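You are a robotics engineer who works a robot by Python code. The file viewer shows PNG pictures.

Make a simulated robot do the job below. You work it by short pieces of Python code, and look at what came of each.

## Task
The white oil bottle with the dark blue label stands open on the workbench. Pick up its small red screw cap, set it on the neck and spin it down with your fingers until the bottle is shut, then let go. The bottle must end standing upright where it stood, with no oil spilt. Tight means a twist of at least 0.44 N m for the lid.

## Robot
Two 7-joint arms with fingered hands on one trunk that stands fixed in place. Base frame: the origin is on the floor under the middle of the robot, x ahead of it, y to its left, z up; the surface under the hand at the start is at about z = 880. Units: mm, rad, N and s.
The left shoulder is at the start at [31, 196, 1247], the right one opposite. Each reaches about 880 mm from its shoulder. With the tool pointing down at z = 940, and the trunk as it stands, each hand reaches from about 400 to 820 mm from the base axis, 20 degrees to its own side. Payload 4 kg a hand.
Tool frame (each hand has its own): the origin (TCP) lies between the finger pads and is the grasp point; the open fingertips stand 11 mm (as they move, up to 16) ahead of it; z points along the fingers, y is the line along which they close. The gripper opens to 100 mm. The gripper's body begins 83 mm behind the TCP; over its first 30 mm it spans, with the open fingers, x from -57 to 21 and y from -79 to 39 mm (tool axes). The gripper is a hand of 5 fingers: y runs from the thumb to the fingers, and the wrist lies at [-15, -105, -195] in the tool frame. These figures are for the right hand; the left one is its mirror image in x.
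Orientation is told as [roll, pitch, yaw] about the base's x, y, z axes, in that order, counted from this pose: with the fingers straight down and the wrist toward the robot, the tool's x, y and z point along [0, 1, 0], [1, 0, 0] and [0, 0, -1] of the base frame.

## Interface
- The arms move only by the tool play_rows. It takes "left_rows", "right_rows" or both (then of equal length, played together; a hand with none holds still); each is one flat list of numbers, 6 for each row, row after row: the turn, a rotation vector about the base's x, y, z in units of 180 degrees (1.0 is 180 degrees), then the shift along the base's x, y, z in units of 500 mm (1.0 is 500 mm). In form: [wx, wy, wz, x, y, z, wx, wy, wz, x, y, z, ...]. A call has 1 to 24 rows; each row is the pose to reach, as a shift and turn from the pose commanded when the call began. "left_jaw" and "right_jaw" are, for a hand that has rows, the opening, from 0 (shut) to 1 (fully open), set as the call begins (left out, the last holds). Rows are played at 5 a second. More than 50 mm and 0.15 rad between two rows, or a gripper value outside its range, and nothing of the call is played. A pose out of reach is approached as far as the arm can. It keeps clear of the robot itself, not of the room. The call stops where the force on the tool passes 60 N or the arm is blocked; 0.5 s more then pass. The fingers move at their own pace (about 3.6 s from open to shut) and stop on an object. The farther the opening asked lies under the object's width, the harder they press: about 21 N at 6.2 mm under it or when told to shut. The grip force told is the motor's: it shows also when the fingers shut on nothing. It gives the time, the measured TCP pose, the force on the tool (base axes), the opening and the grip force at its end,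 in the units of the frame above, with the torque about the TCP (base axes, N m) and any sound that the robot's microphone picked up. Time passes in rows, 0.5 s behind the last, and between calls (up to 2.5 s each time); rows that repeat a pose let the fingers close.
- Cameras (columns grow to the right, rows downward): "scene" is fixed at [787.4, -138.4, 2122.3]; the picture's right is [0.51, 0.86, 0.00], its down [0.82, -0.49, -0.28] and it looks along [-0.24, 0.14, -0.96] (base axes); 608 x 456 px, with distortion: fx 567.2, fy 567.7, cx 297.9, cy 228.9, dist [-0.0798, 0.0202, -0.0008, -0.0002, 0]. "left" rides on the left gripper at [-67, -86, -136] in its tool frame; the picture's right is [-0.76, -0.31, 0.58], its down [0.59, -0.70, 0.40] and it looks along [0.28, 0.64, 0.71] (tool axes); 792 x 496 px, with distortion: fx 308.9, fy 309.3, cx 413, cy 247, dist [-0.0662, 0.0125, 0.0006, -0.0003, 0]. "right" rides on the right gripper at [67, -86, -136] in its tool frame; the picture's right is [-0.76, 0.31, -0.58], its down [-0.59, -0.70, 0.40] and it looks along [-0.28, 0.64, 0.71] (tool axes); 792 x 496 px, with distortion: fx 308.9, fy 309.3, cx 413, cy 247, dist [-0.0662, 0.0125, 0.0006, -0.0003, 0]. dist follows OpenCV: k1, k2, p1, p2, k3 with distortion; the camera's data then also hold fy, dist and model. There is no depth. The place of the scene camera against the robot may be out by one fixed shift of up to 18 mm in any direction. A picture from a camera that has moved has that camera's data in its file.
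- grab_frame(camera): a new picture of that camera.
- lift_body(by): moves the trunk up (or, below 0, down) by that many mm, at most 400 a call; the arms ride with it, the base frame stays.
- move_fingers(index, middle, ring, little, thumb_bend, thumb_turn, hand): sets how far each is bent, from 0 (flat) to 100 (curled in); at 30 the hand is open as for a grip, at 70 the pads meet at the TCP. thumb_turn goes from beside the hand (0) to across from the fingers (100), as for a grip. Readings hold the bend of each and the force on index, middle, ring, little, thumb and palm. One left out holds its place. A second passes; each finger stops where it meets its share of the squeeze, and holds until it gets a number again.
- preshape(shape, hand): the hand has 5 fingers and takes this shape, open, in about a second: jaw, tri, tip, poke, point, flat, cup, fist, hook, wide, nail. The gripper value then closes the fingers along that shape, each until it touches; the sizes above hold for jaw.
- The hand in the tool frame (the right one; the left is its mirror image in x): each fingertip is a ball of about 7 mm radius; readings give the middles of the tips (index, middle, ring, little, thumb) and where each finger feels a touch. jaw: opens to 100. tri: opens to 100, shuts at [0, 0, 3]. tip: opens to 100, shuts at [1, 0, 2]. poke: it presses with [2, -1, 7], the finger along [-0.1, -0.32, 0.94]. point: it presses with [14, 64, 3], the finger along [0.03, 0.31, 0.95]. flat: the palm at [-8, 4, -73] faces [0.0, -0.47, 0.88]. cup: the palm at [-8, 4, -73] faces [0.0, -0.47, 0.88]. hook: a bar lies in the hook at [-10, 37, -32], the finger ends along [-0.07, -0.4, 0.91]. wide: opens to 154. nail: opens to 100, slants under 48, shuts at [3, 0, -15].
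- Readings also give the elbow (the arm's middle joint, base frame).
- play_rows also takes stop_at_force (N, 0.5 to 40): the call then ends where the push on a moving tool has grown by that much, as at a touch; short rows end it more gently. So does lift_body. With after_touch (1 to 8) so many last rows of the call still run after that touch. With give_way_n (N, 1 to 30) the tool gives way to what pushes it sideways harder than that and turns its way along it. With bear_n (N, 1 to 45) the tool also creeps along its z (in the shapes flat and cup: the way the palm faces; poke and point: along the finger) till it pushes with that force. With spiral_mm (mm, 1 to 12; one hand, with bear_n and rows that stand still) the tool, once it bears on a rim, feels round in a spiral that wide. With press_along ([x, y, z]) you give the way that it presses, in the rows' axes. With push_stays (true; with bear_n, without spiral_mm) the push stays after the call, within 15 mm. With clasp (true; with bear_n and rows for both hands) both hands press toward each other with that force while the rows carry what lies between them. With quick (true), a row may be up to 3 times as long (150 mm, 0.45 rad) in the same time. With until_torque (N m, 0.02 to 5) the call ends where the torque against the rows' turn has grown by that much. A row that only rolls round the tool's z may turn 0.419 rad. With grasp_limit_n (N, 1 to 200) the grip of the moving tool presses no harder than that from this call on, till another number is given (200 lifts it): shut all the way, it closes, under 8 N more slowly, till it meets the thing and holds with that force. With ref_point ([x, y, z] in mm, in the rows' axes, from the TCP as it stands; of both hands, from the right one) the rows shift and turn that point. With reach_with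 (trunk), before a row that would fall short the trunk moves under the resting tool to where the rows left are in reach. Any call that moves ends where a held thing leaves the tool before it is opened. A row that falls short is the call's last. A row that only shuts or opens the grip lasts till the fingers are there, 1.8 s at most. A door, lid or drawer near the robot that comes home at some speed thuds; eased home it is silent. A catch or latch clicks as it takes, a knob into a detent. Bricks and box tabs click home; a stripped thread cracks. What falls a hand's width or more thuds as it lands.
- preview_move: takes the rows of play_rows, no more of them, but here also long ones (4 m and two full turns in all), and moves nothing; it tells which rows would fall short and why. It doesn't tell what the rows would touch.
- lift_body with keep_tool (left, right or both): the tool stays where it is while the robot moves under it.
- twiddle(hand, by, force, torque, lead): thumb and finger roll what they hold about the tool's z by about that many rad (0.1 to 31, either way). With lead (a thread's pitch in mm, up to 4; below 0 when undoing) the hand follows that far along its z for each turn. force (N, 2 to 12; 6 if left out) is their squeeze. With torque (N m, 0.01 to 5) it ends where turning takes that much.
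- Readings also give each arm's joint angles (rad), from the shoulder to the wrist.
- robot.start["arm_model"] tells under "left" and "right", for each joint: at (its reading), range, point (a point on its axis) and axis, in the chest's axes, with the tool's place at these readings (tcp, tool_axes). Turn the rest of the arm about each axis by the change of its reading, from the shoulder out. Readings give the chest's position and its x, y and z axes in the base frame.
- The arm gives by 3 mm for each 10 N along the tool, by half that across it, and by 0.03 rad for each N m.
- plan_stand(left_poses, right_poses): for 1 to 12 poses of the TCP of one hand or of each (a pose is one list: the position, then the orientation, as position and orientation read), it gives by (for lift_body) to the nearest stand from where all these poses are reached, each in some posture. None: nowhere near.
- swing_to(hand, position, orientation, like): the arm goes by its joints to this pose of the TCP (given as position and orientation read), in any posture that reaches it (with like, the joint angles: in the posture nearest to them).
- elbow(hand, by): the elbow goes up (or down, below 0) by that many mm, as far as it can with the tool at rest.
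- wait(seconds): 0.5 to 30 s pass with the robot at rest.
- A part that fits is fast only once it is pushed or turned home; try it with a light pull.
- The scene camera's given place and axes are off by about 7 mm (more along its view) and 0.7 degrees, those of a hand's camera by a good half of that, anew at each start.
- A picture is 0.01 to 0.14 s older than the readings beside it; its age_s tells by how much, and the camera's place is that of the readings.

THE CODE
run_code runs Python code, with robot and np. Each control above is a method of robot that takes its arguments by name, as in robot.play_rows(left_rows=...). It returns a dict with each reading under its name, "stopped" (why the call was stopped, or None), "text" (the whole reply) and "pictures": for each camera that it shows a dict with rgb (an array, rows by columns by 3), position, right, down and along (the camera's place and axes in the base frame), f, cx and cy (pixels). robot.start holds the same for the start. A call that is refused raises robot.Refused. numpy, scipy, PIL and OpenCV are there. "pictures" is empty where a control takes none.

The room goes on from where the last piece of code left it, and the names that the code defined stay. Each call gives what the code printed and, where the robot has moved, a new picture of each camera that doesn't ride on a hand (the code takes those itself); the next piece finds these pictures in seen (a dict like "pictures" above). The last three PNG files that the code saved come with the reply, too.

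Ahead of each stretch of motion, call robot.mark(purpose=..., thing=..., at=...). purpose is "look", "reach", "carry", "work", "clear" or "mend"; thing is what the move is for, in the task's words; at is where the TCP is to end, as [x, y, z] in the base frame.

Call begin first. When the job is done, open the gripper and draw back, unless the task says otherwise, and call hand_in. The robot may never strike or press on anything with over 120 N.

Request:
begin()

```text
The code runs in /workdir/runs/start0.
clock: 0.0
left_position: [471.5, 194.2, 1182.8]
left_orientation: [0.0, -0.001, 0.0]
left_wrist_force: [-1.8, -0.3, -0.1]
left_moment: [0.0, -0.02, 0.02]
left_finger_gap: 99.8
left_finger_force: 0.0
left_shape: jaw
left_bend: [30.0, 30.0, 30.0, 30.0, 30.0, 98.0]
left_finger forces: [0.0, 0.0, 0.0, 0.1, 0.1, 0.0]
left_fingertips: [[-6.1, 54.9, 0.3], [10.8, 56.9, 3.7], [27.5, 57.6, 0.0], [42.5, 53.2, -20.9], [0.3, -57.6, 3.4]]
left_joint angles: [1.166, 0.768, -0.552, 2.183, 1.011, -2.011, 0.899]
left_elbow: [277.5, 420.8, 1159.7]
right_position: [537.3, -227.7, 1201.8]
right_orientation: [0.0, 0.0, 0.0]
right_wrist_force: [-0.9, -0.7, 0.2]
right_moment: [-0.05, -0.01, 0.0]
right_finger_gap: 100.0
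right_finger_force: 0.0
right_shape: jaw
right_bend: [30.0, 30.0, 30.0, 30.0, 30.0, 98.0]
right_finger forces: [0.0, 0.0, 0.0, 0.0, 0.0, 0.0]
right_fingertips: [[6.1, 54.8, 0.1], [-11.9, 57.6, 4.1], [-27.4, 57.0, -1.1], [-43.0, 52.9, -21.1], [0.1, -57.9, 2.7]]
right_joint angles: [1.216, 0.728, -0.538, 1.915, 0.934, -1.929, 0.674]
right_elbow: [288.9, -412.3, 1172.5]
trunk travel left (down, up): [-445.0, 302.0]
chest position: [13.8, -0.9, 1248.0]
chest axes: [[0.9993, -0.0002, -0.0385], [0.0002, 1.0, 0.0], [0.0385, 0.0, 0.9993]]
at 0 s; pictures: scene
```

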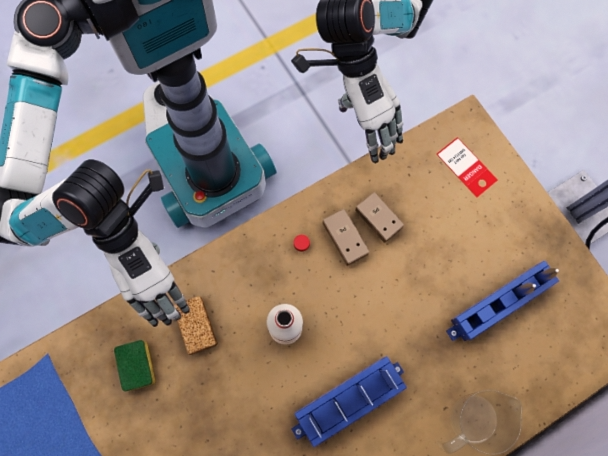

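```python
import numpy as np, cv2
from PIL import Image
print(robot.start.keys())
print(robot.start["arm_model"])
P0={}
for c in ["scene","left","right"]:
    r=robot.grab_frame(camera=c)
    p=r["pictures"][c]
    P0[c]=p
    print(c,{k:v for k,v in p.items() if k!="rgb"})
    im=Image.fromarray(p["rgb"]); im=im.resize((im.width*2,im.height*2),Image.LANCZOS); im.save(f"{c}.png")
print(r["text"])
```

```text
dict_keys(['stopped', 'text', 'clock', 'left_position', 'left_orientation', 'left_wrist_force', 'left_moment', 'left_finger_gap', 'left_finger_force', 'left_shape', 'left_bend', 'left_finger forces', 'left_fingertips', 'left_joint angles', 'left_elbow', 'right_position', 'right_orientation', 'right_wrist_force', 'right_moment', 'right_finger_gap', 'right_finger_force', 'right_shape', 'right_bend', 'right_finger forces', 'right_fingertips', 'right_joint angles', 'right_elbow', 'trunk travel left (down, up)', 'chest position', 'chest axes', 'pictures', 'arm_model'])
{'left': {'at': [1.16518, 0.76777, -0.55187, 2.18358, 1.01124, -2.0101, 0.89832], 'range': [[-1.15192, 2.96706], [-0.40143, 2.56563], [-2.56563, 2.56563], [0.03491, 2.51327], [-2.86234, 2.86234], [-2.00713, 2.00713], [-3.00197, 3.00197]], 'point': [[19.5, 125.2, 0.3], [19.5, 196.2, 0.3], [87.5, 267.7, -28.9], [266.8, 423.1, -77.6], [312.0, 362.0, -3.9], [348.2, 209.5, 143.8], [383.0, 209.5, 101.2]], 'axis': [[0.0, -1.0, 0.0], [0.3941, 0.0, 0.9191], [-0.6612, -0.6946, 0.2835], [0.3369, -0.6126, -0.715], [-0.1681, 0.7081, -0.6858], [-0.6062, -0.6229, -0.4945], [-0.632, 0.0, 0.7749]], 'slides': [False, False, False, False, False, False, False], 'tcp': [460.8, 194.5, -47.0], 'tool_axes': [[0.0, 1.0, 0.0], [0.9993, 0.0, 0.0384], [0.0384, 0.0, -0.9993]]}, 'right': {'at': [1.21649, 0.72833, -0.53791, 1.91393, 0.93323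, -1.92876, 0.673], 'range': [[-1.15192, 2.96706], [-0.40143, 2.56563], [-2.56563, 2.56563], [0.03491, 2.51327], [-2.86234, 2.86234], [-2.00713, 2.00713], [-3.00197, 3.00197]], 'point': [[19.5, -125.2, 0.3], [19.5, -196.2, 0.3], [91.5, -264.7, -26.3], [278.5, -413.0, -67.6], [340.0, -369.0, 6.5], [414.5, -243.2, 164.7], [449.3, -243.2, 122.1]], 'axis': [[0.0, -1.0, 0.0], [-0.3465, 0.0, -0.938], [0.7, -0.6656, -0.2586], [-0.3587, -0.6409, 0.6787], [0.346, 0.584, 0.7343], [0.4832, -0.7818, 0.3941], [0.6321, 0.0, -0.7749]], 'slides': [False, False, False, False, False, False, False], 'tcp': [527.1, -228.2, -26.1], 'tool_axes': [[-0.0002, 1.0, -0.0001], [0.9993, 0.0002, 0.0385], [0.0385, -0.0001, -0.9993]]}}
scene {'position': array([ 787.4, -138.4, 2122.3]), 'right': array([0.5127, 0.8586, 0.    ]), 'down': array([ 0.8249, -0.4926, -0.2771]), 'along': array([-0.2379,  0.1421, -0.9608]), 'f': 567.2, 'cx': 297.9, 'cy': 228.9, 'fy': 567.7, 'dist': array([-0.0798,  0.0202, -0.0008, -0.0002,  0.    ]), 'model': 'radial', 'age_s': 0.112}
left {'position': array([ 384. ,  127. , 1319.4]), 'right': array([-0.3073, -0.7566, -0.5771]), 'down': array([-0.7017,  0.5899, -0.3995]), 'along': array([ 0.6426,  0.2822, -0.7123]), 'f': 308.9, 'cx': 413.0, 'cy': 247.0, 'fy': 309.3, 'dist': array([-0.0662,  0.0125,  0.0006, -0.0003,  0.    ]), 'model': 'radial', 'age_s': 0.04}
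right {'position': array([ 451.7, -161.7, 1336.7]), 'right': array([ 0.3072, -0.7575,  0.5761]), 'down': array([-0.7031, -0.5886, -0.3989]), 'along': array([ 0.6412, -0.2826, -0.7134]), 'f': 308.9, 'cx': 413.0, 'cy': 247.0, 'fy': 309.3, 'dist': array([-0.0662,  0.0125,  0.0006, -0.0003,  0.    ]), 'model': 'radial', 'age_s': 0.047}
taken
at 0 s; pictures: scene.png, left.png, right.png
```

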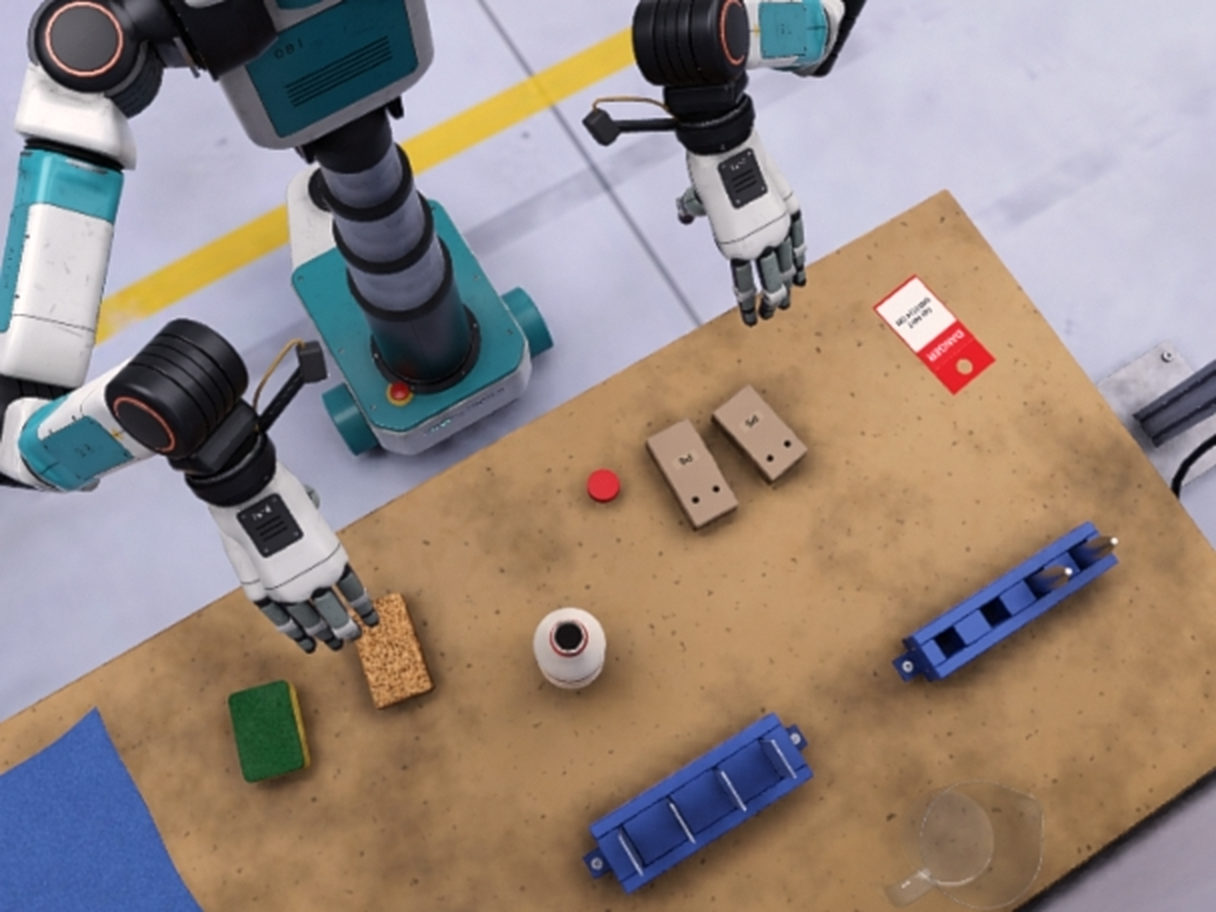

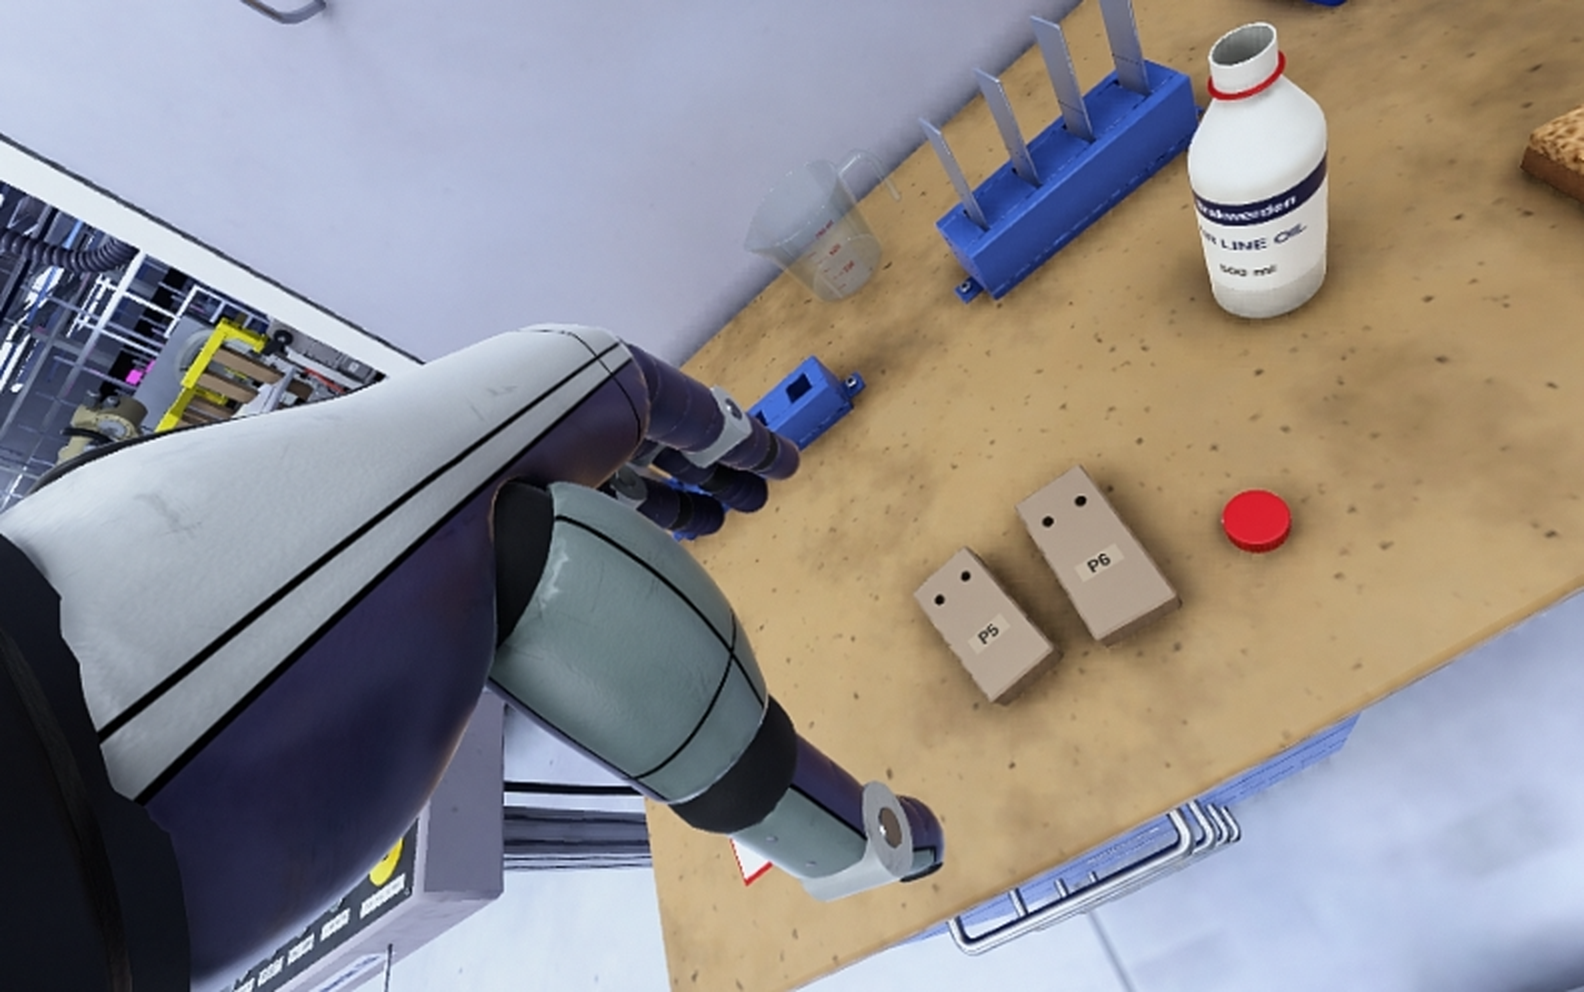

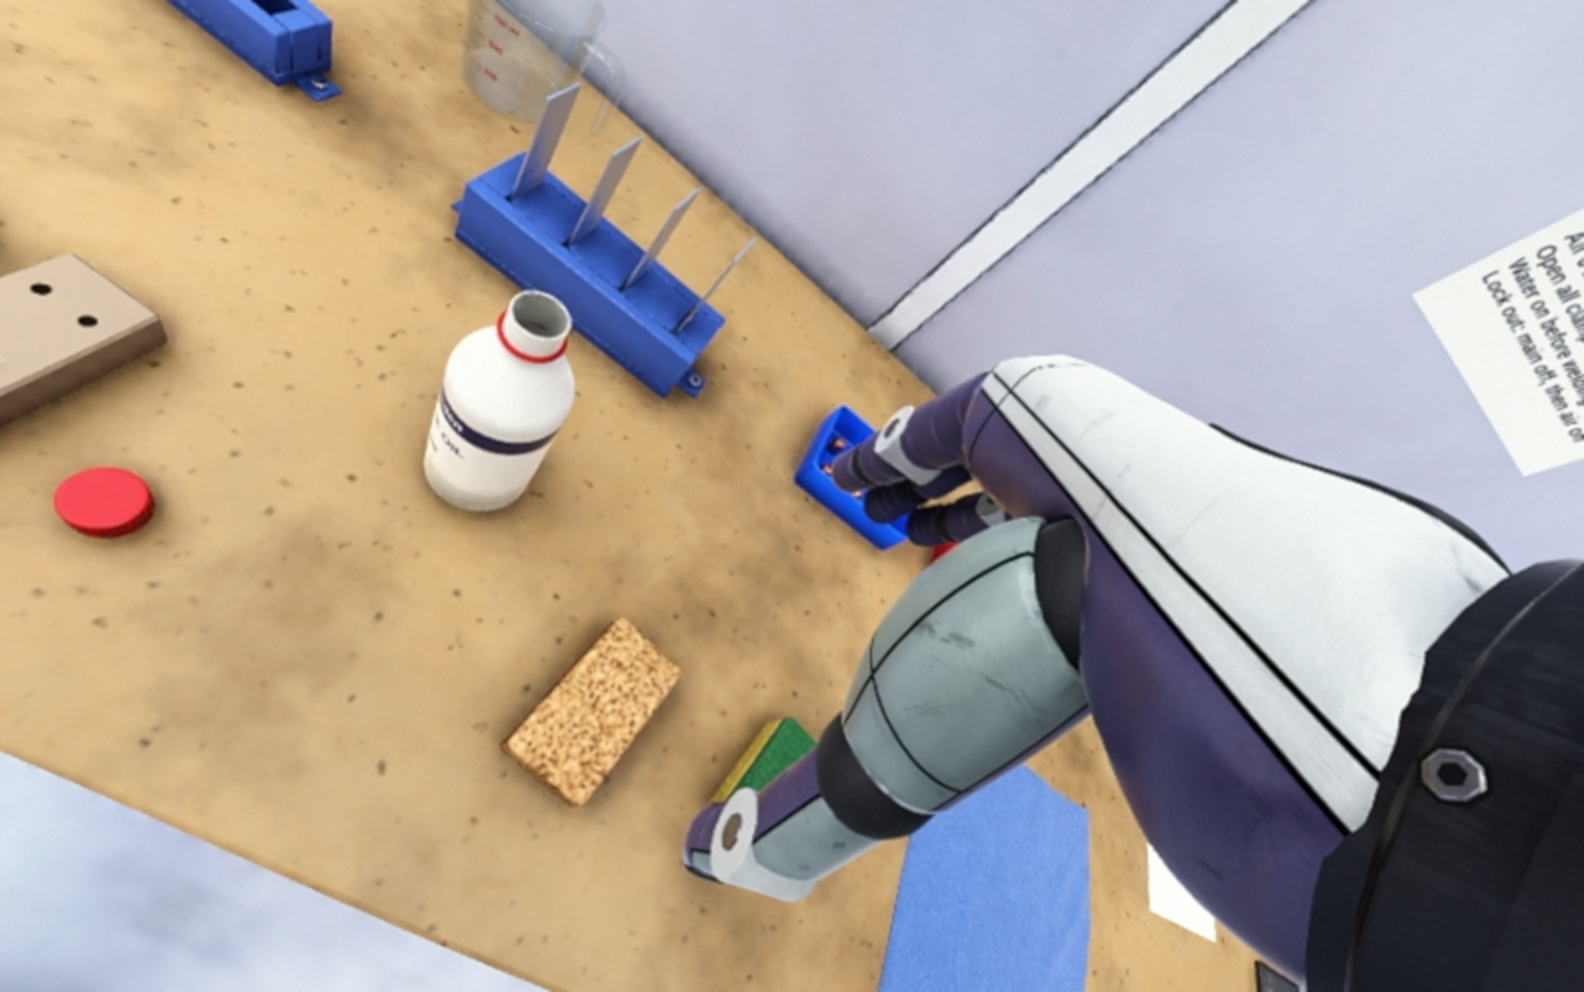

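```python
from scipy.spatial.transform import Rotation as Rot
from scipy.optimize import least_squares
def Kmat(p): return np.array([[p['f'],0,p['cx']],[0,p['fy'],p['cy']],[0,0,1.]])
def Rc(p): return np.array([p['right'],p['down'],p['along']])
def ray(p,uv):
    x=cv2.undistortPointsIter(np.array([[uv]],float),Kmat(p),np.array(p['dist']),None,None,(3,100,1e-9))[0,0]
    d=Rc(p).T@np.array([x[0],x[1],1]); return np.array(p['position'],float),d/np.linalg.norm(d)
def proj(p,X):
    X=np.atleast_2d(X).astype(float)
    Xc=(X-p['position'])@Rc(p).T
    return cv2.projectPoints(Xc,np.zeros(3),np.zeros(3),Kmat(p),np.array(p['dist']))[0][:,0]
def onz(p,uv,z):
    o,d=ray(p,uv); return o+d*(z-o[2])/d[2]
def tri(obs):
    A=np.zeros((3,3));b=np.zeros(3);rs=[]
    for p,uv in obs:
        o,d=ray(p,uv);M=np.eye(3)-np.outer(d,d);A+=M;b+=M@o;rs.append((o,M))
    X=np.linalg.solve(A,b)
    return X,[round(float(np.linalg.norm(M@(X-o))),1) for o,M in rs]
def crop(p,c,h,s=8):
    x0=int(c[0]-h);y0=int(c[1]-h)
    im=Image.fromarray(p['rgb']).crop((x0,y0,x0+2*h,y0+2*h)).resize((2*h*s,2*h*s),Image.BICUBIC)
    return im,(x0,y0)
def side(ims,name):
    W=sum(i.width for i in ims);H=max(i.height for i in ims)
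    o=Image.new('RGB',(W,H));x=0
    for i in ims:o.paste(i,(x,0));x+=i.width
    o.save(name)
h=lambda u,v:(u/2-0.25,v/2-0.25)
print('cap',tri([(P0['scene'],h(603,485)),(P0['left'],h(1256,517)),(P0['right'],h(103,498))]))
print('cap',tri([(P0['left'],h(1256,517)),(P0['right'],h(103,498))]))
print('neck',tri([(P0['scene'],h(568,635)),(P0['left'],h(1243,44)),(P0['right'],h(540,314))]))
print('neck',tri([(P0['left'],h(1243,44)),(P0['right'],h(540,314))]))
print('hole',tri([(P0['scene'],h(695,499)),(P0['left'],h(1080,501)),(P0['right'],h(87,321))]))
print('hole',tri([(P0['scene'],h(716,489)),(P0['left'],h(1047,521)),(P0['right'],h(41,289))]))
side([crop(P0['left'],(628,85),85,5)[0],crop(P0['right'],(250,200),70,6)[0]],'a.png')
side([crop(P0['left'],(628,260),30,10)[0],crop(P0['right'],(52,250),30,10)[0],crop(P0['scene'],(301,243),15,20)[0]],'b.png')
```

```text
cap (array([522.74114587,  36.08036423, 912.94082717]), [6.8, 6.2, 2.4])
cap (array([527.35400727,  39.87309621, 903.83723956]), [0.8, 0.8])
neck (array([ 663.198277  ,  -87.73975505, 1079.28455959]), [5.8, 5.9, 1.8])
neck (array([ 666.76177792,  -85.28095052, 1076.76428164]), [2.9, 2.9])
hole (array([589.92341103, 110.51800969, 926.86698483]), [5.4, 6.4, 3.2])
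hole (array([591.74267989, 135.98986023, 926.42692892]), [5.0, 6.2, 3.2])
at 0 s; pictures: a.png, b.png
```

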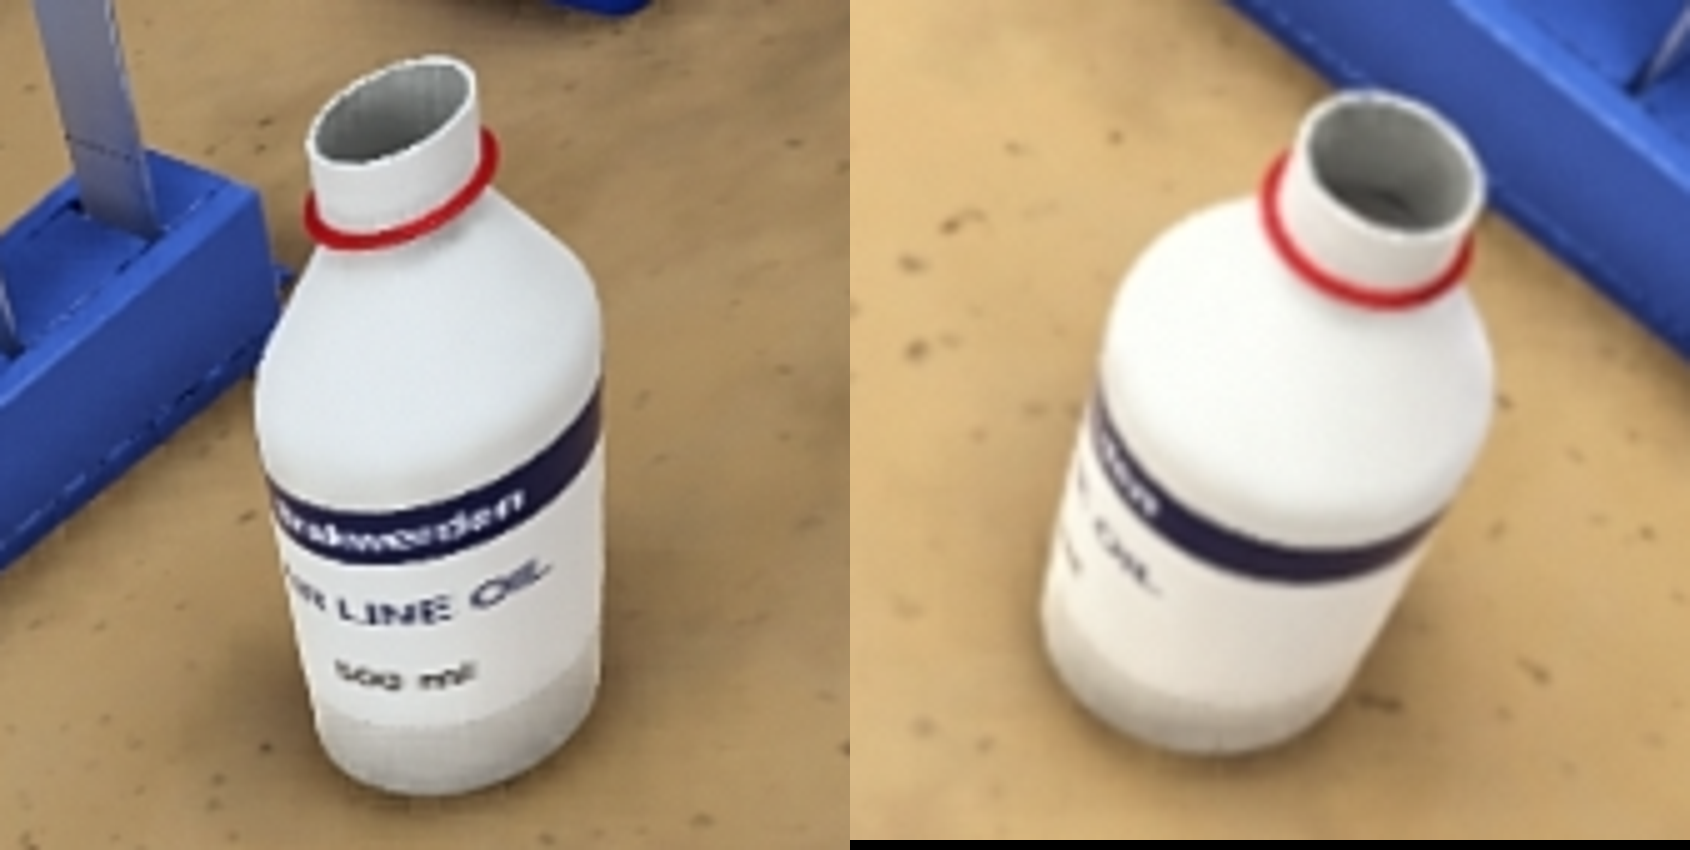

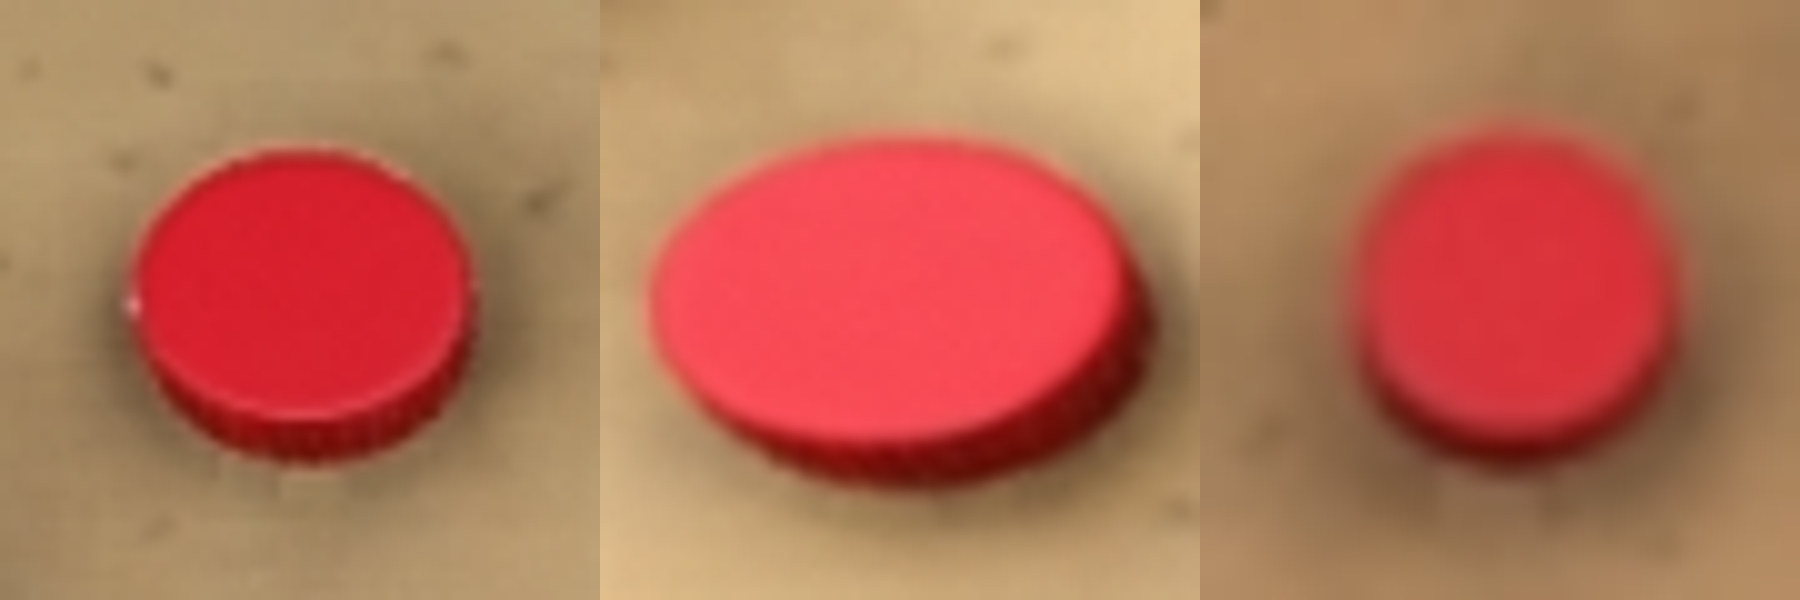

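```python
def ortho(p,z=880,x0=380,x1=950,y0=-450,y1=400,s=1.5):
    xs=np.arange(x1,x0,-1/s); ys=np.arange(y1,y0,-1/s)
    Xg,Yg=np.meshgrid(xs,ys,indexing='ij')
    X=np.stack([Xg,Yg,np.full_like(Xg,z)],-1).reshape(-1,3)
    Xc=(X-p['position'])@Rc(p).T
    a=Xc[:,0]/Xc[:,2];b=Xc[:,1]/Xc[:,2];r2=a*a+b*b;k=p['dist']
    f=1+k[0]*r2+k[1]*r2*r2
    u=p['f']*(a*f+2*k[2]*a*b+k[3]*(r2+2*a*a))+p['cx'];v=p['fy']*(b*f+k[2]*(r2+2*b*b)+2*k[3]*a*b)+p['cy']
    u[Xc[:,2]<10]=-1
    return cv2.remap(p['rgb'],u.reshape(Xg.shape).astype('f4'),v.reshape(Xg.shape).astype('f4'),cv2.INTER_CUBIC)
for c in P0: Image.fromarray(ortho(P0[c])).save(f'o_{c}.png')
```

```text
at 0 s; pictures: o_scene.png, o_left.png, o_right.png
```

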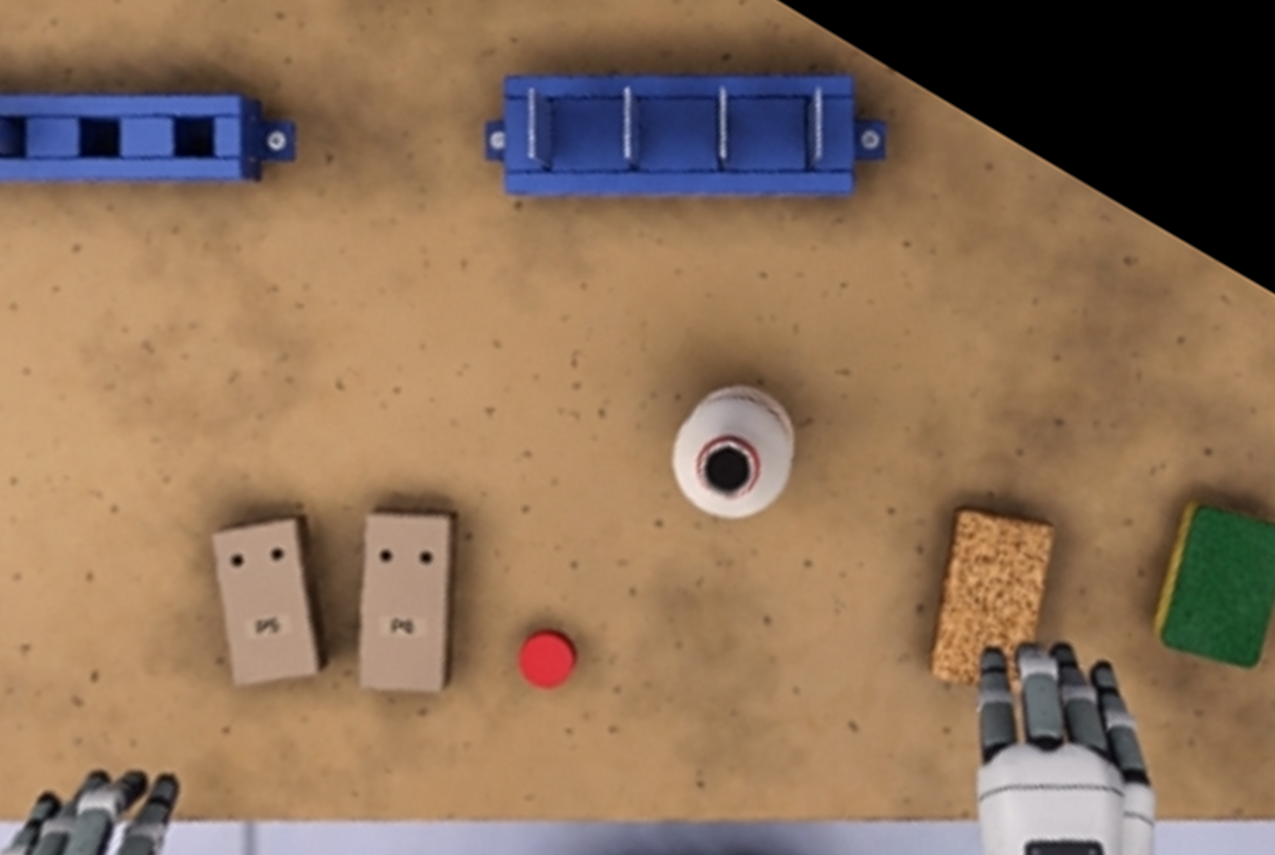

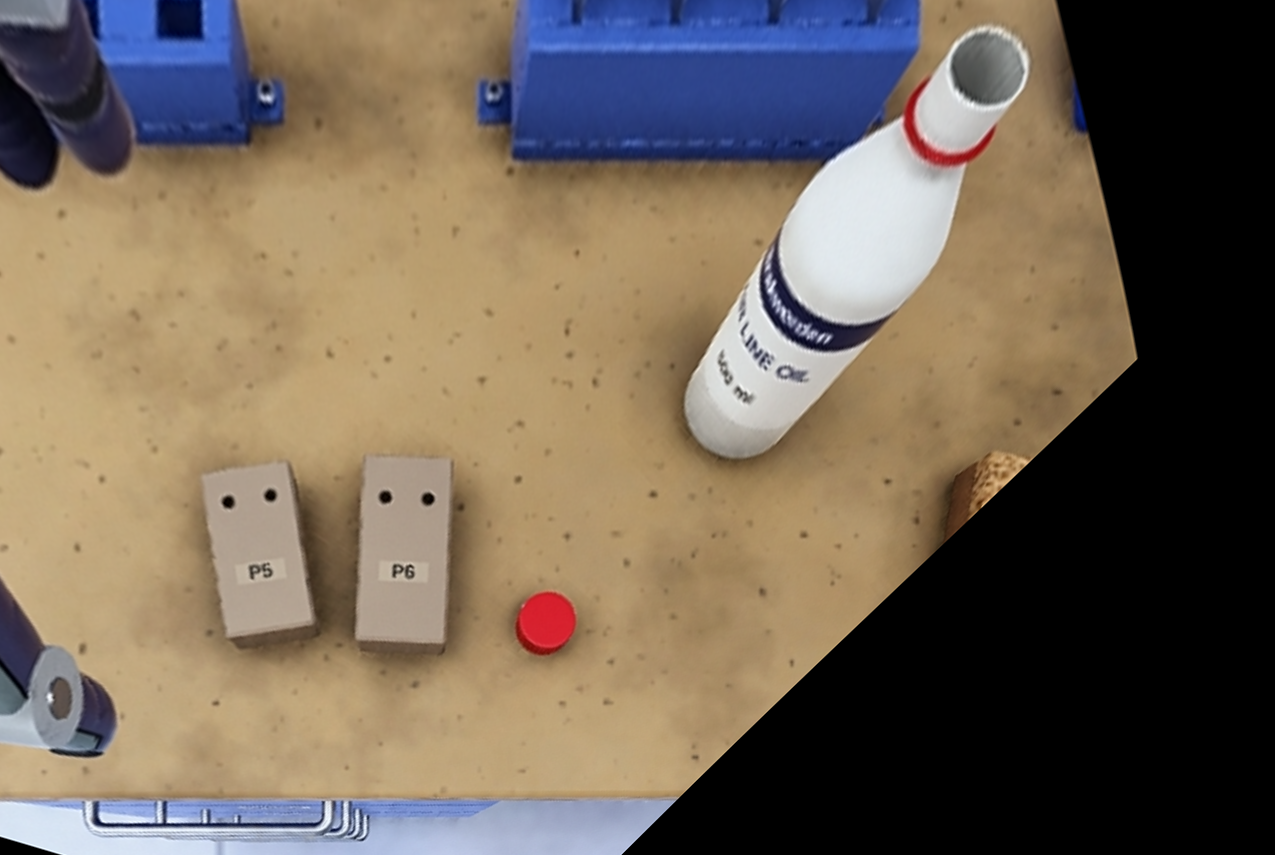

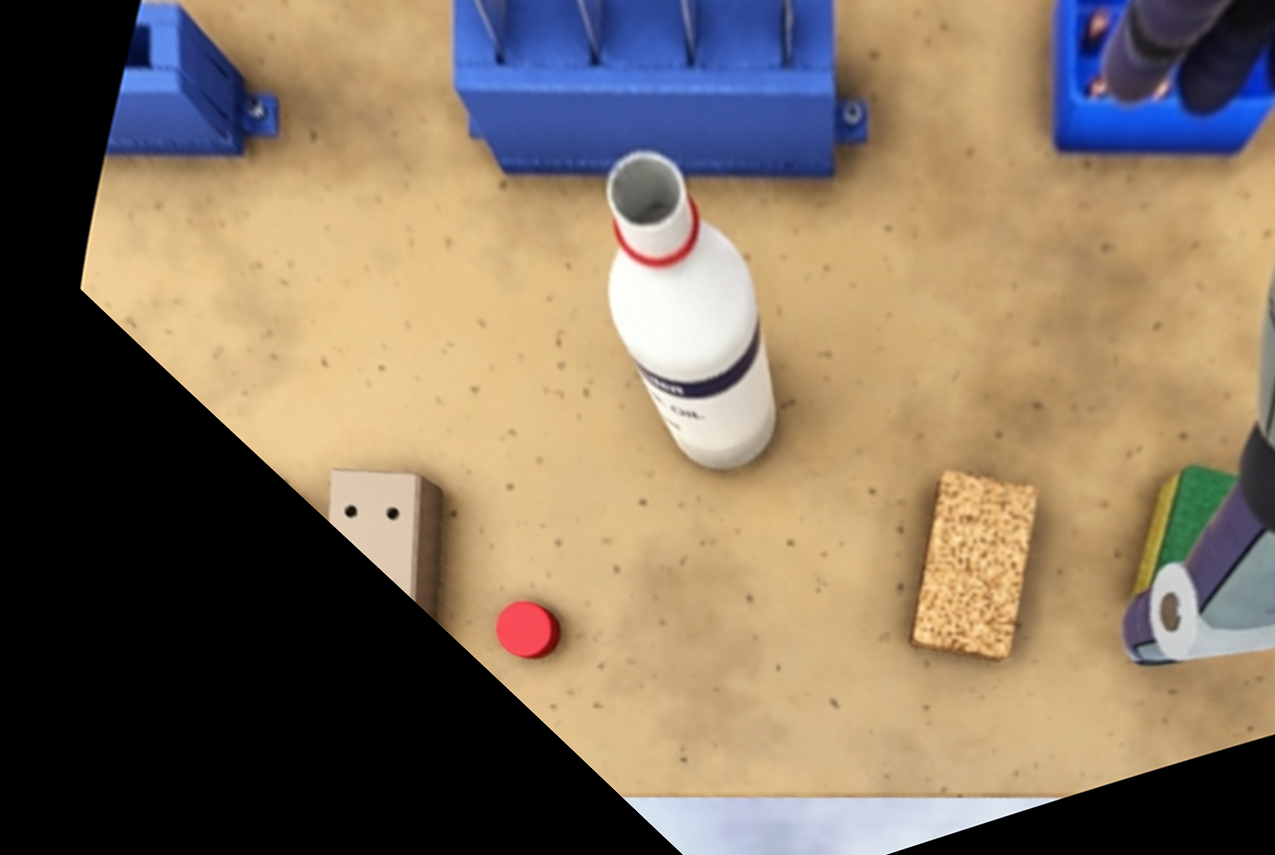

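```python
from scipy import ndimage as ndi
from scipy.spatial import cKDTree
def speck(p,sig=1.0,thr=0.018):
    rgb=p['rgb'].astype(float); g=np.log(rgb.mean(2)+5)
    hsv=cv2.cvtColor(cv2.GaussianBlur(p['rgb'],(0,0),1.0),cv2.COLOR_RGB2HSV)
    m=(hsv[...,0]>10)&(hsv[...,0]<26)&(hsv[...,1]>70)&(hsv[...,1]<150)&(hsv[...,2]>70)
    m=ndi.binary_erosion(m,iterations=5)
    d=ndi.gaussian_filter(g,sig*2.2)-ndi.gaussian_filter(g,sig)
    busy=ndi.uniform_filter(np.abs(d),13)>0.02
    pk=(d==ndi.maximum_filter(d,7))&(d>thr)&m&~busy
    out=[]
    for y,x in zip(*np.nonzero(pk)):
        dx=(d[y,x+1]-d[y,x-1])/2/(2*d[y,x]-d[y,x+1]-d[y,x-1]);dy=(d[y+1,x]-d[y-1,x])/2/(2*d[y,x]-d[y+1,x]-d[y-1,x])
        out.append((x+dx,y+dy))
    return np.array(out)
def rays(p,uv):
    x=cv2.undistortPointsIter(np.array(uv,float).reshape(-1,1,2),Kmat(p),np.array(p['dist']),None,None,(3,100,1e-9))[:,0]
    return np.c_[x,np.ones(len(x))]
def orthR(M):
    u,s,vt=np.linalg.svd(M);return u@vt
def corr(p,e):
    q=dict(p);R=orthR(Rc(p));q['position']=np.array(p['position'])+R.T@e[:3]
    R2=Rot.from_rotvec(e[3:6]).as_matrix()@R;q['right'],q['down'],q['along']=R2;return q
def plane(p,n,z):
    d=n@Rc(p);return p['position']+d*((z-p['position'][2])/d[:,2])[:,None]
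S={c:speck(P0[c]) for c in P0};N={c:rays(P0[c],S[c]) for c in P0}
print({c:len(S[c]) for c in S})
W={c:plane(P0[c],N[c],880)[:,:2] for c in P0}
def match(A,B,rad=35,tol=3.0):
    D=(B[None]-A[:,None]).reshape(-1,2);D=D[np.linalg.norm(D,axis=1)<rad]
    t=cKDTree(D);k=np.argmax([len(x) for x in t.query_ball_point(D,2.5)]);A2=A+D[k]
    for it in range(6):
        d,j=cKDTree(B).query(A2);ok=d<(tol if it<4 else tol*0.7)
        M=np.linalg.lstsq(np.c_[A[ok],np.ones(ok.sum())],B[j[ok]],rcond=None)[0];A2=np.c_[A,np.ones(len(A))]@M
    return np.nonzero(ok)[0],j[ok],D[k],d[ok].mean()
Ms={}
for a,b in [('left','right'),('left','scene'),('right','scene')]:
    i,j,dd,e=match(W[a],W[b]);Ms[a,b]=(i,j);print(a,b,len(i),dd,e)
neckuv={'scene':h(568,635),'left':(543+391.5/5-.5,111/5-.5),'right':(180+(1390-850)/6-.5,130+163/6-.5)}
cams=['left','right','scene']
def res(x,zs=5):
    Q={c:corr(P0[c],x[6*k:6*k+6]) for k,c in enumerate(cams)};z=x[18];r=[]
    for (a,b),(i,j) in Ms.items():
        r+=list(((plane(Q[a],N[a][i],z)-plane(Q[b],N[b][j],z))[:,:2]/0.7).ravel())
    for c in cams: r+=list((proj(Q[c],x[19:22])[0]-neckuv[c])/0.5)
    sg=np.r_[[2.5,2.5,3.5],[.0045]*3,[2.5,2.5,3.5],[.0045]*3,[9,9,12],[.008]*3]
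    r+=list(x[:18]/sg);r.append((z-880)/zs)
    return np.array(r)
np.set_printoptions(precision=3,suppress=True,linewidth=160)
for zs in (20,4):
    s=least_squares(res,np.r_[np.zeros(18),880,666,-86,1076],loss='soft_l1',x_scale='jac',args=(zs,),f_scale=2)
    print(s.x[:18].reshape(3,6),s.x[18:])
Q0={c:corr(P0[c],s.x[6*k:6*k+6]) for k,c in enumerate(cams)}
print('cap',tri([(Q0['scene'],(286+(1515-1200)/20-.5,228+280/20-.5)),(Q0['left'],(598+30.2-.5,230+28.3-.5)),(Q0['right'],(22+28.8-.5,220+28.7-.5))]))
```

```text
{'scene': 453, 'left': 291, 'right': 272}
left right 141 [-4.94881058  5.34033465] 0.6066732720904872
left scene 163 [-20.13268238  -5.70431572] 0.6940807042284399
right scene 136 [-13.70274364 -11.63486922] 0.8963724027353651
[[ 6.352 -1.243  1.324  0.    -0.004 -0.001]
 [-0.569 -3.857 -7.153  0.004 -0.005  0.01 ]
 [ 3.501 -5.363 38.825  0.006 -0.003 -0.   ]] [ 900.641  659.459  -84.018 1082.   ]
[[ 5.639  1.398  4.634 -0.    -0.004 -0.001]
 [ 0.963 -2.391 -3.351  0.004 -0.005  0.009]
 [ 5.808 -0.608 22.883  0.006 -0.003 -0.   ]] [ 888.48   665.98   -85.554 1073.853]
cap (array([524.868,  38.218, 904.595]), [0.4, 0.3, 0.2])
at 0 s; pictures: none, as the robot has not moved
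```

```python
from PIL import ImageDraw
def circ(c,r,n=90):
    t=np.linspace(0,2*np.pi,n);return np.c_[c[0]+r*np.cos(t),c[1]+r*np.sin(t),np.full(n,c[2])]
def over(p,c,hh,s,curves):
    im,(x0,y0)=crop(p,c,hh,s);d=ImageDraw.Draw(im)
    for C in curves:
        uv=(proj(p,C)-[x0,y0]+.5)*s
        for u,v in uv:d.ellipse([u-1,v-1,u+1,v+1],fill=(0,255,0))
    return im
B=np.array([666,-85.5]);zt=888.5
cv=[circ([*B,1073.9],15.5),circ([*B,zt+4],34),circ([*B,1000],34),circ([*B,1015],34),circ([*B,1057],18)]
side([over(Q0['left'],(628,85),85,5,cv),over(Q0['right'],(250,200),70,6,cv)],'a.png')
cv=[circ([524.9,38.2,904.6],18),circ([524.9,38.2,zt],18)]
side([over(Q0['left'],(628,260),30,10,cv),over(Q0['right'],(52,250),30,10,cv),over(Q0['scene'],(301,243),15,20,cv)],'b.png')
R0=np.array([[0,1,0],[1,0,0],[0,0,-1.]]).T
def Rm(o): return Rot.from_euler('xyz',o).as_matrix()@R0
def row(p0,o0,p1,o1):
    w=(Rot.from_euler('xyz',o1)*Rot.from_euler('xyz',o0).inv()).as_rotvec()
    return list(w/np.pi)+list((np.array(p1)-p0)/500)
Lp=np.array(robot.start['left_position']);Rp=np.array(robot.start['right_position']);z3=[0,0,0]
for yaw in (-0.3,-0.6):
    rows=[]
    for p in ([525,38,980],[525,38,895],[560,10,1100],[666,-86,1110],[666,-86,1070]): rows+=row(Lp,z3,p,[0,0,yaw])
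    rows+=row(Lp,z3,p,[0,0,yaw-1.0])
    print(yaw,robot.preview_move(left_rows=rows)['text'])
for yaw in (-0.2,-0.5,-0.8):
    o=[np.pi/2,0,yaw];z=Rm(o)[:,2];G=np.array([666,-86,985.])
    rows=row(Rp,z3,G-110*z+[0,0,30],o)+row(Rp,z3,G,o)
    print(yaw,robot.preview_move(right_rows=rows)['text'])
print(robot.plan_stand(left_poses=[[525,38,895,0,0,-.4],[666,-86,1110,0,0,-.4]],right_poses=[[666,-86,985,1.57,0,-.5]])['text'])
print('cork',tri([(Q0['scene'],h(380,708)),(Q0['right'],h(681,668))]),tri([(Q0['scene'],h(400,593)),(Q0['right'],h(502,744))]))
print('blade',tri([(Q0['left'],h(1031,16)),(Q0['right'],h(700,188))]))
```

```text
-0.3 every row is in reach
left fingertips at the last pose, as now bent (base frame): [[674.0, -140.0, 1070.0], [691.0, -138.0, 1066.0], [708.0, -134.0, 1070.0], [721.0, -125.0, 1091.0], [650.0, -30.0, 1067.0]]
-0.6 left hand would fall short: row 6 (row 6: the arm is stretched; short by 1.0 mm and 0.122 rad; no clear posture reaches the last pose from here; it does with the tool turned by [-0.017, -0.524, 0.0] rad about the base axes; with reach_with the robot looks for a place from which the rows are in reach)
left fingertips at the last pose, as now bent (base frame): [[658.0, -141.0, 1070.0], [674.0, -143.0, 1066.0], [691.0, -145.0, 1070.0], [707.0, -140.0, 1091.0], [667.0, -28.0, 1067.0]]
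-0.2 every row is in reach
right fingertips at the last pose, as now bent (base frame): [[720.0, -97.0, 991.0], [723.0, -94.0, 974.0], [722.0, -98.0, 957.0], [714.0, -118.0, 942.0], [610.0, -72.0, 985.0]]
-0.5 every row is in reach
right fingertips at the last pose, as now bent (base frame): [[715.0, -113.0, 991.0], [718.0, -110.0, 974.0], [716.0, -114.0, 957.0], [703.0, -130.0, 942.0], [617.0, -56.0, 985.0]]
-0.8 every row is in reach
right fingertips at the last pose, as now bent (base frame): [[705.0, -126.0, 991.0], [709.0, -125.0, 974.0], [706.0, -127.0, 957.0], [688.0, -139.0, 942.0], [628.0, -43.0, 985.0]]
by: 0.0
cork (array([ 613.997, -282.914,  915.269]), [0.4, 0.4]) (array([ 517.597, -208.073,  905.189]), [0.5, 0.5])
blade (array([ 879.49 ,  -82.637, 1047.287]), [0.2, 0.2])
at 0 s; pictures: scene, a.png, b.png
```

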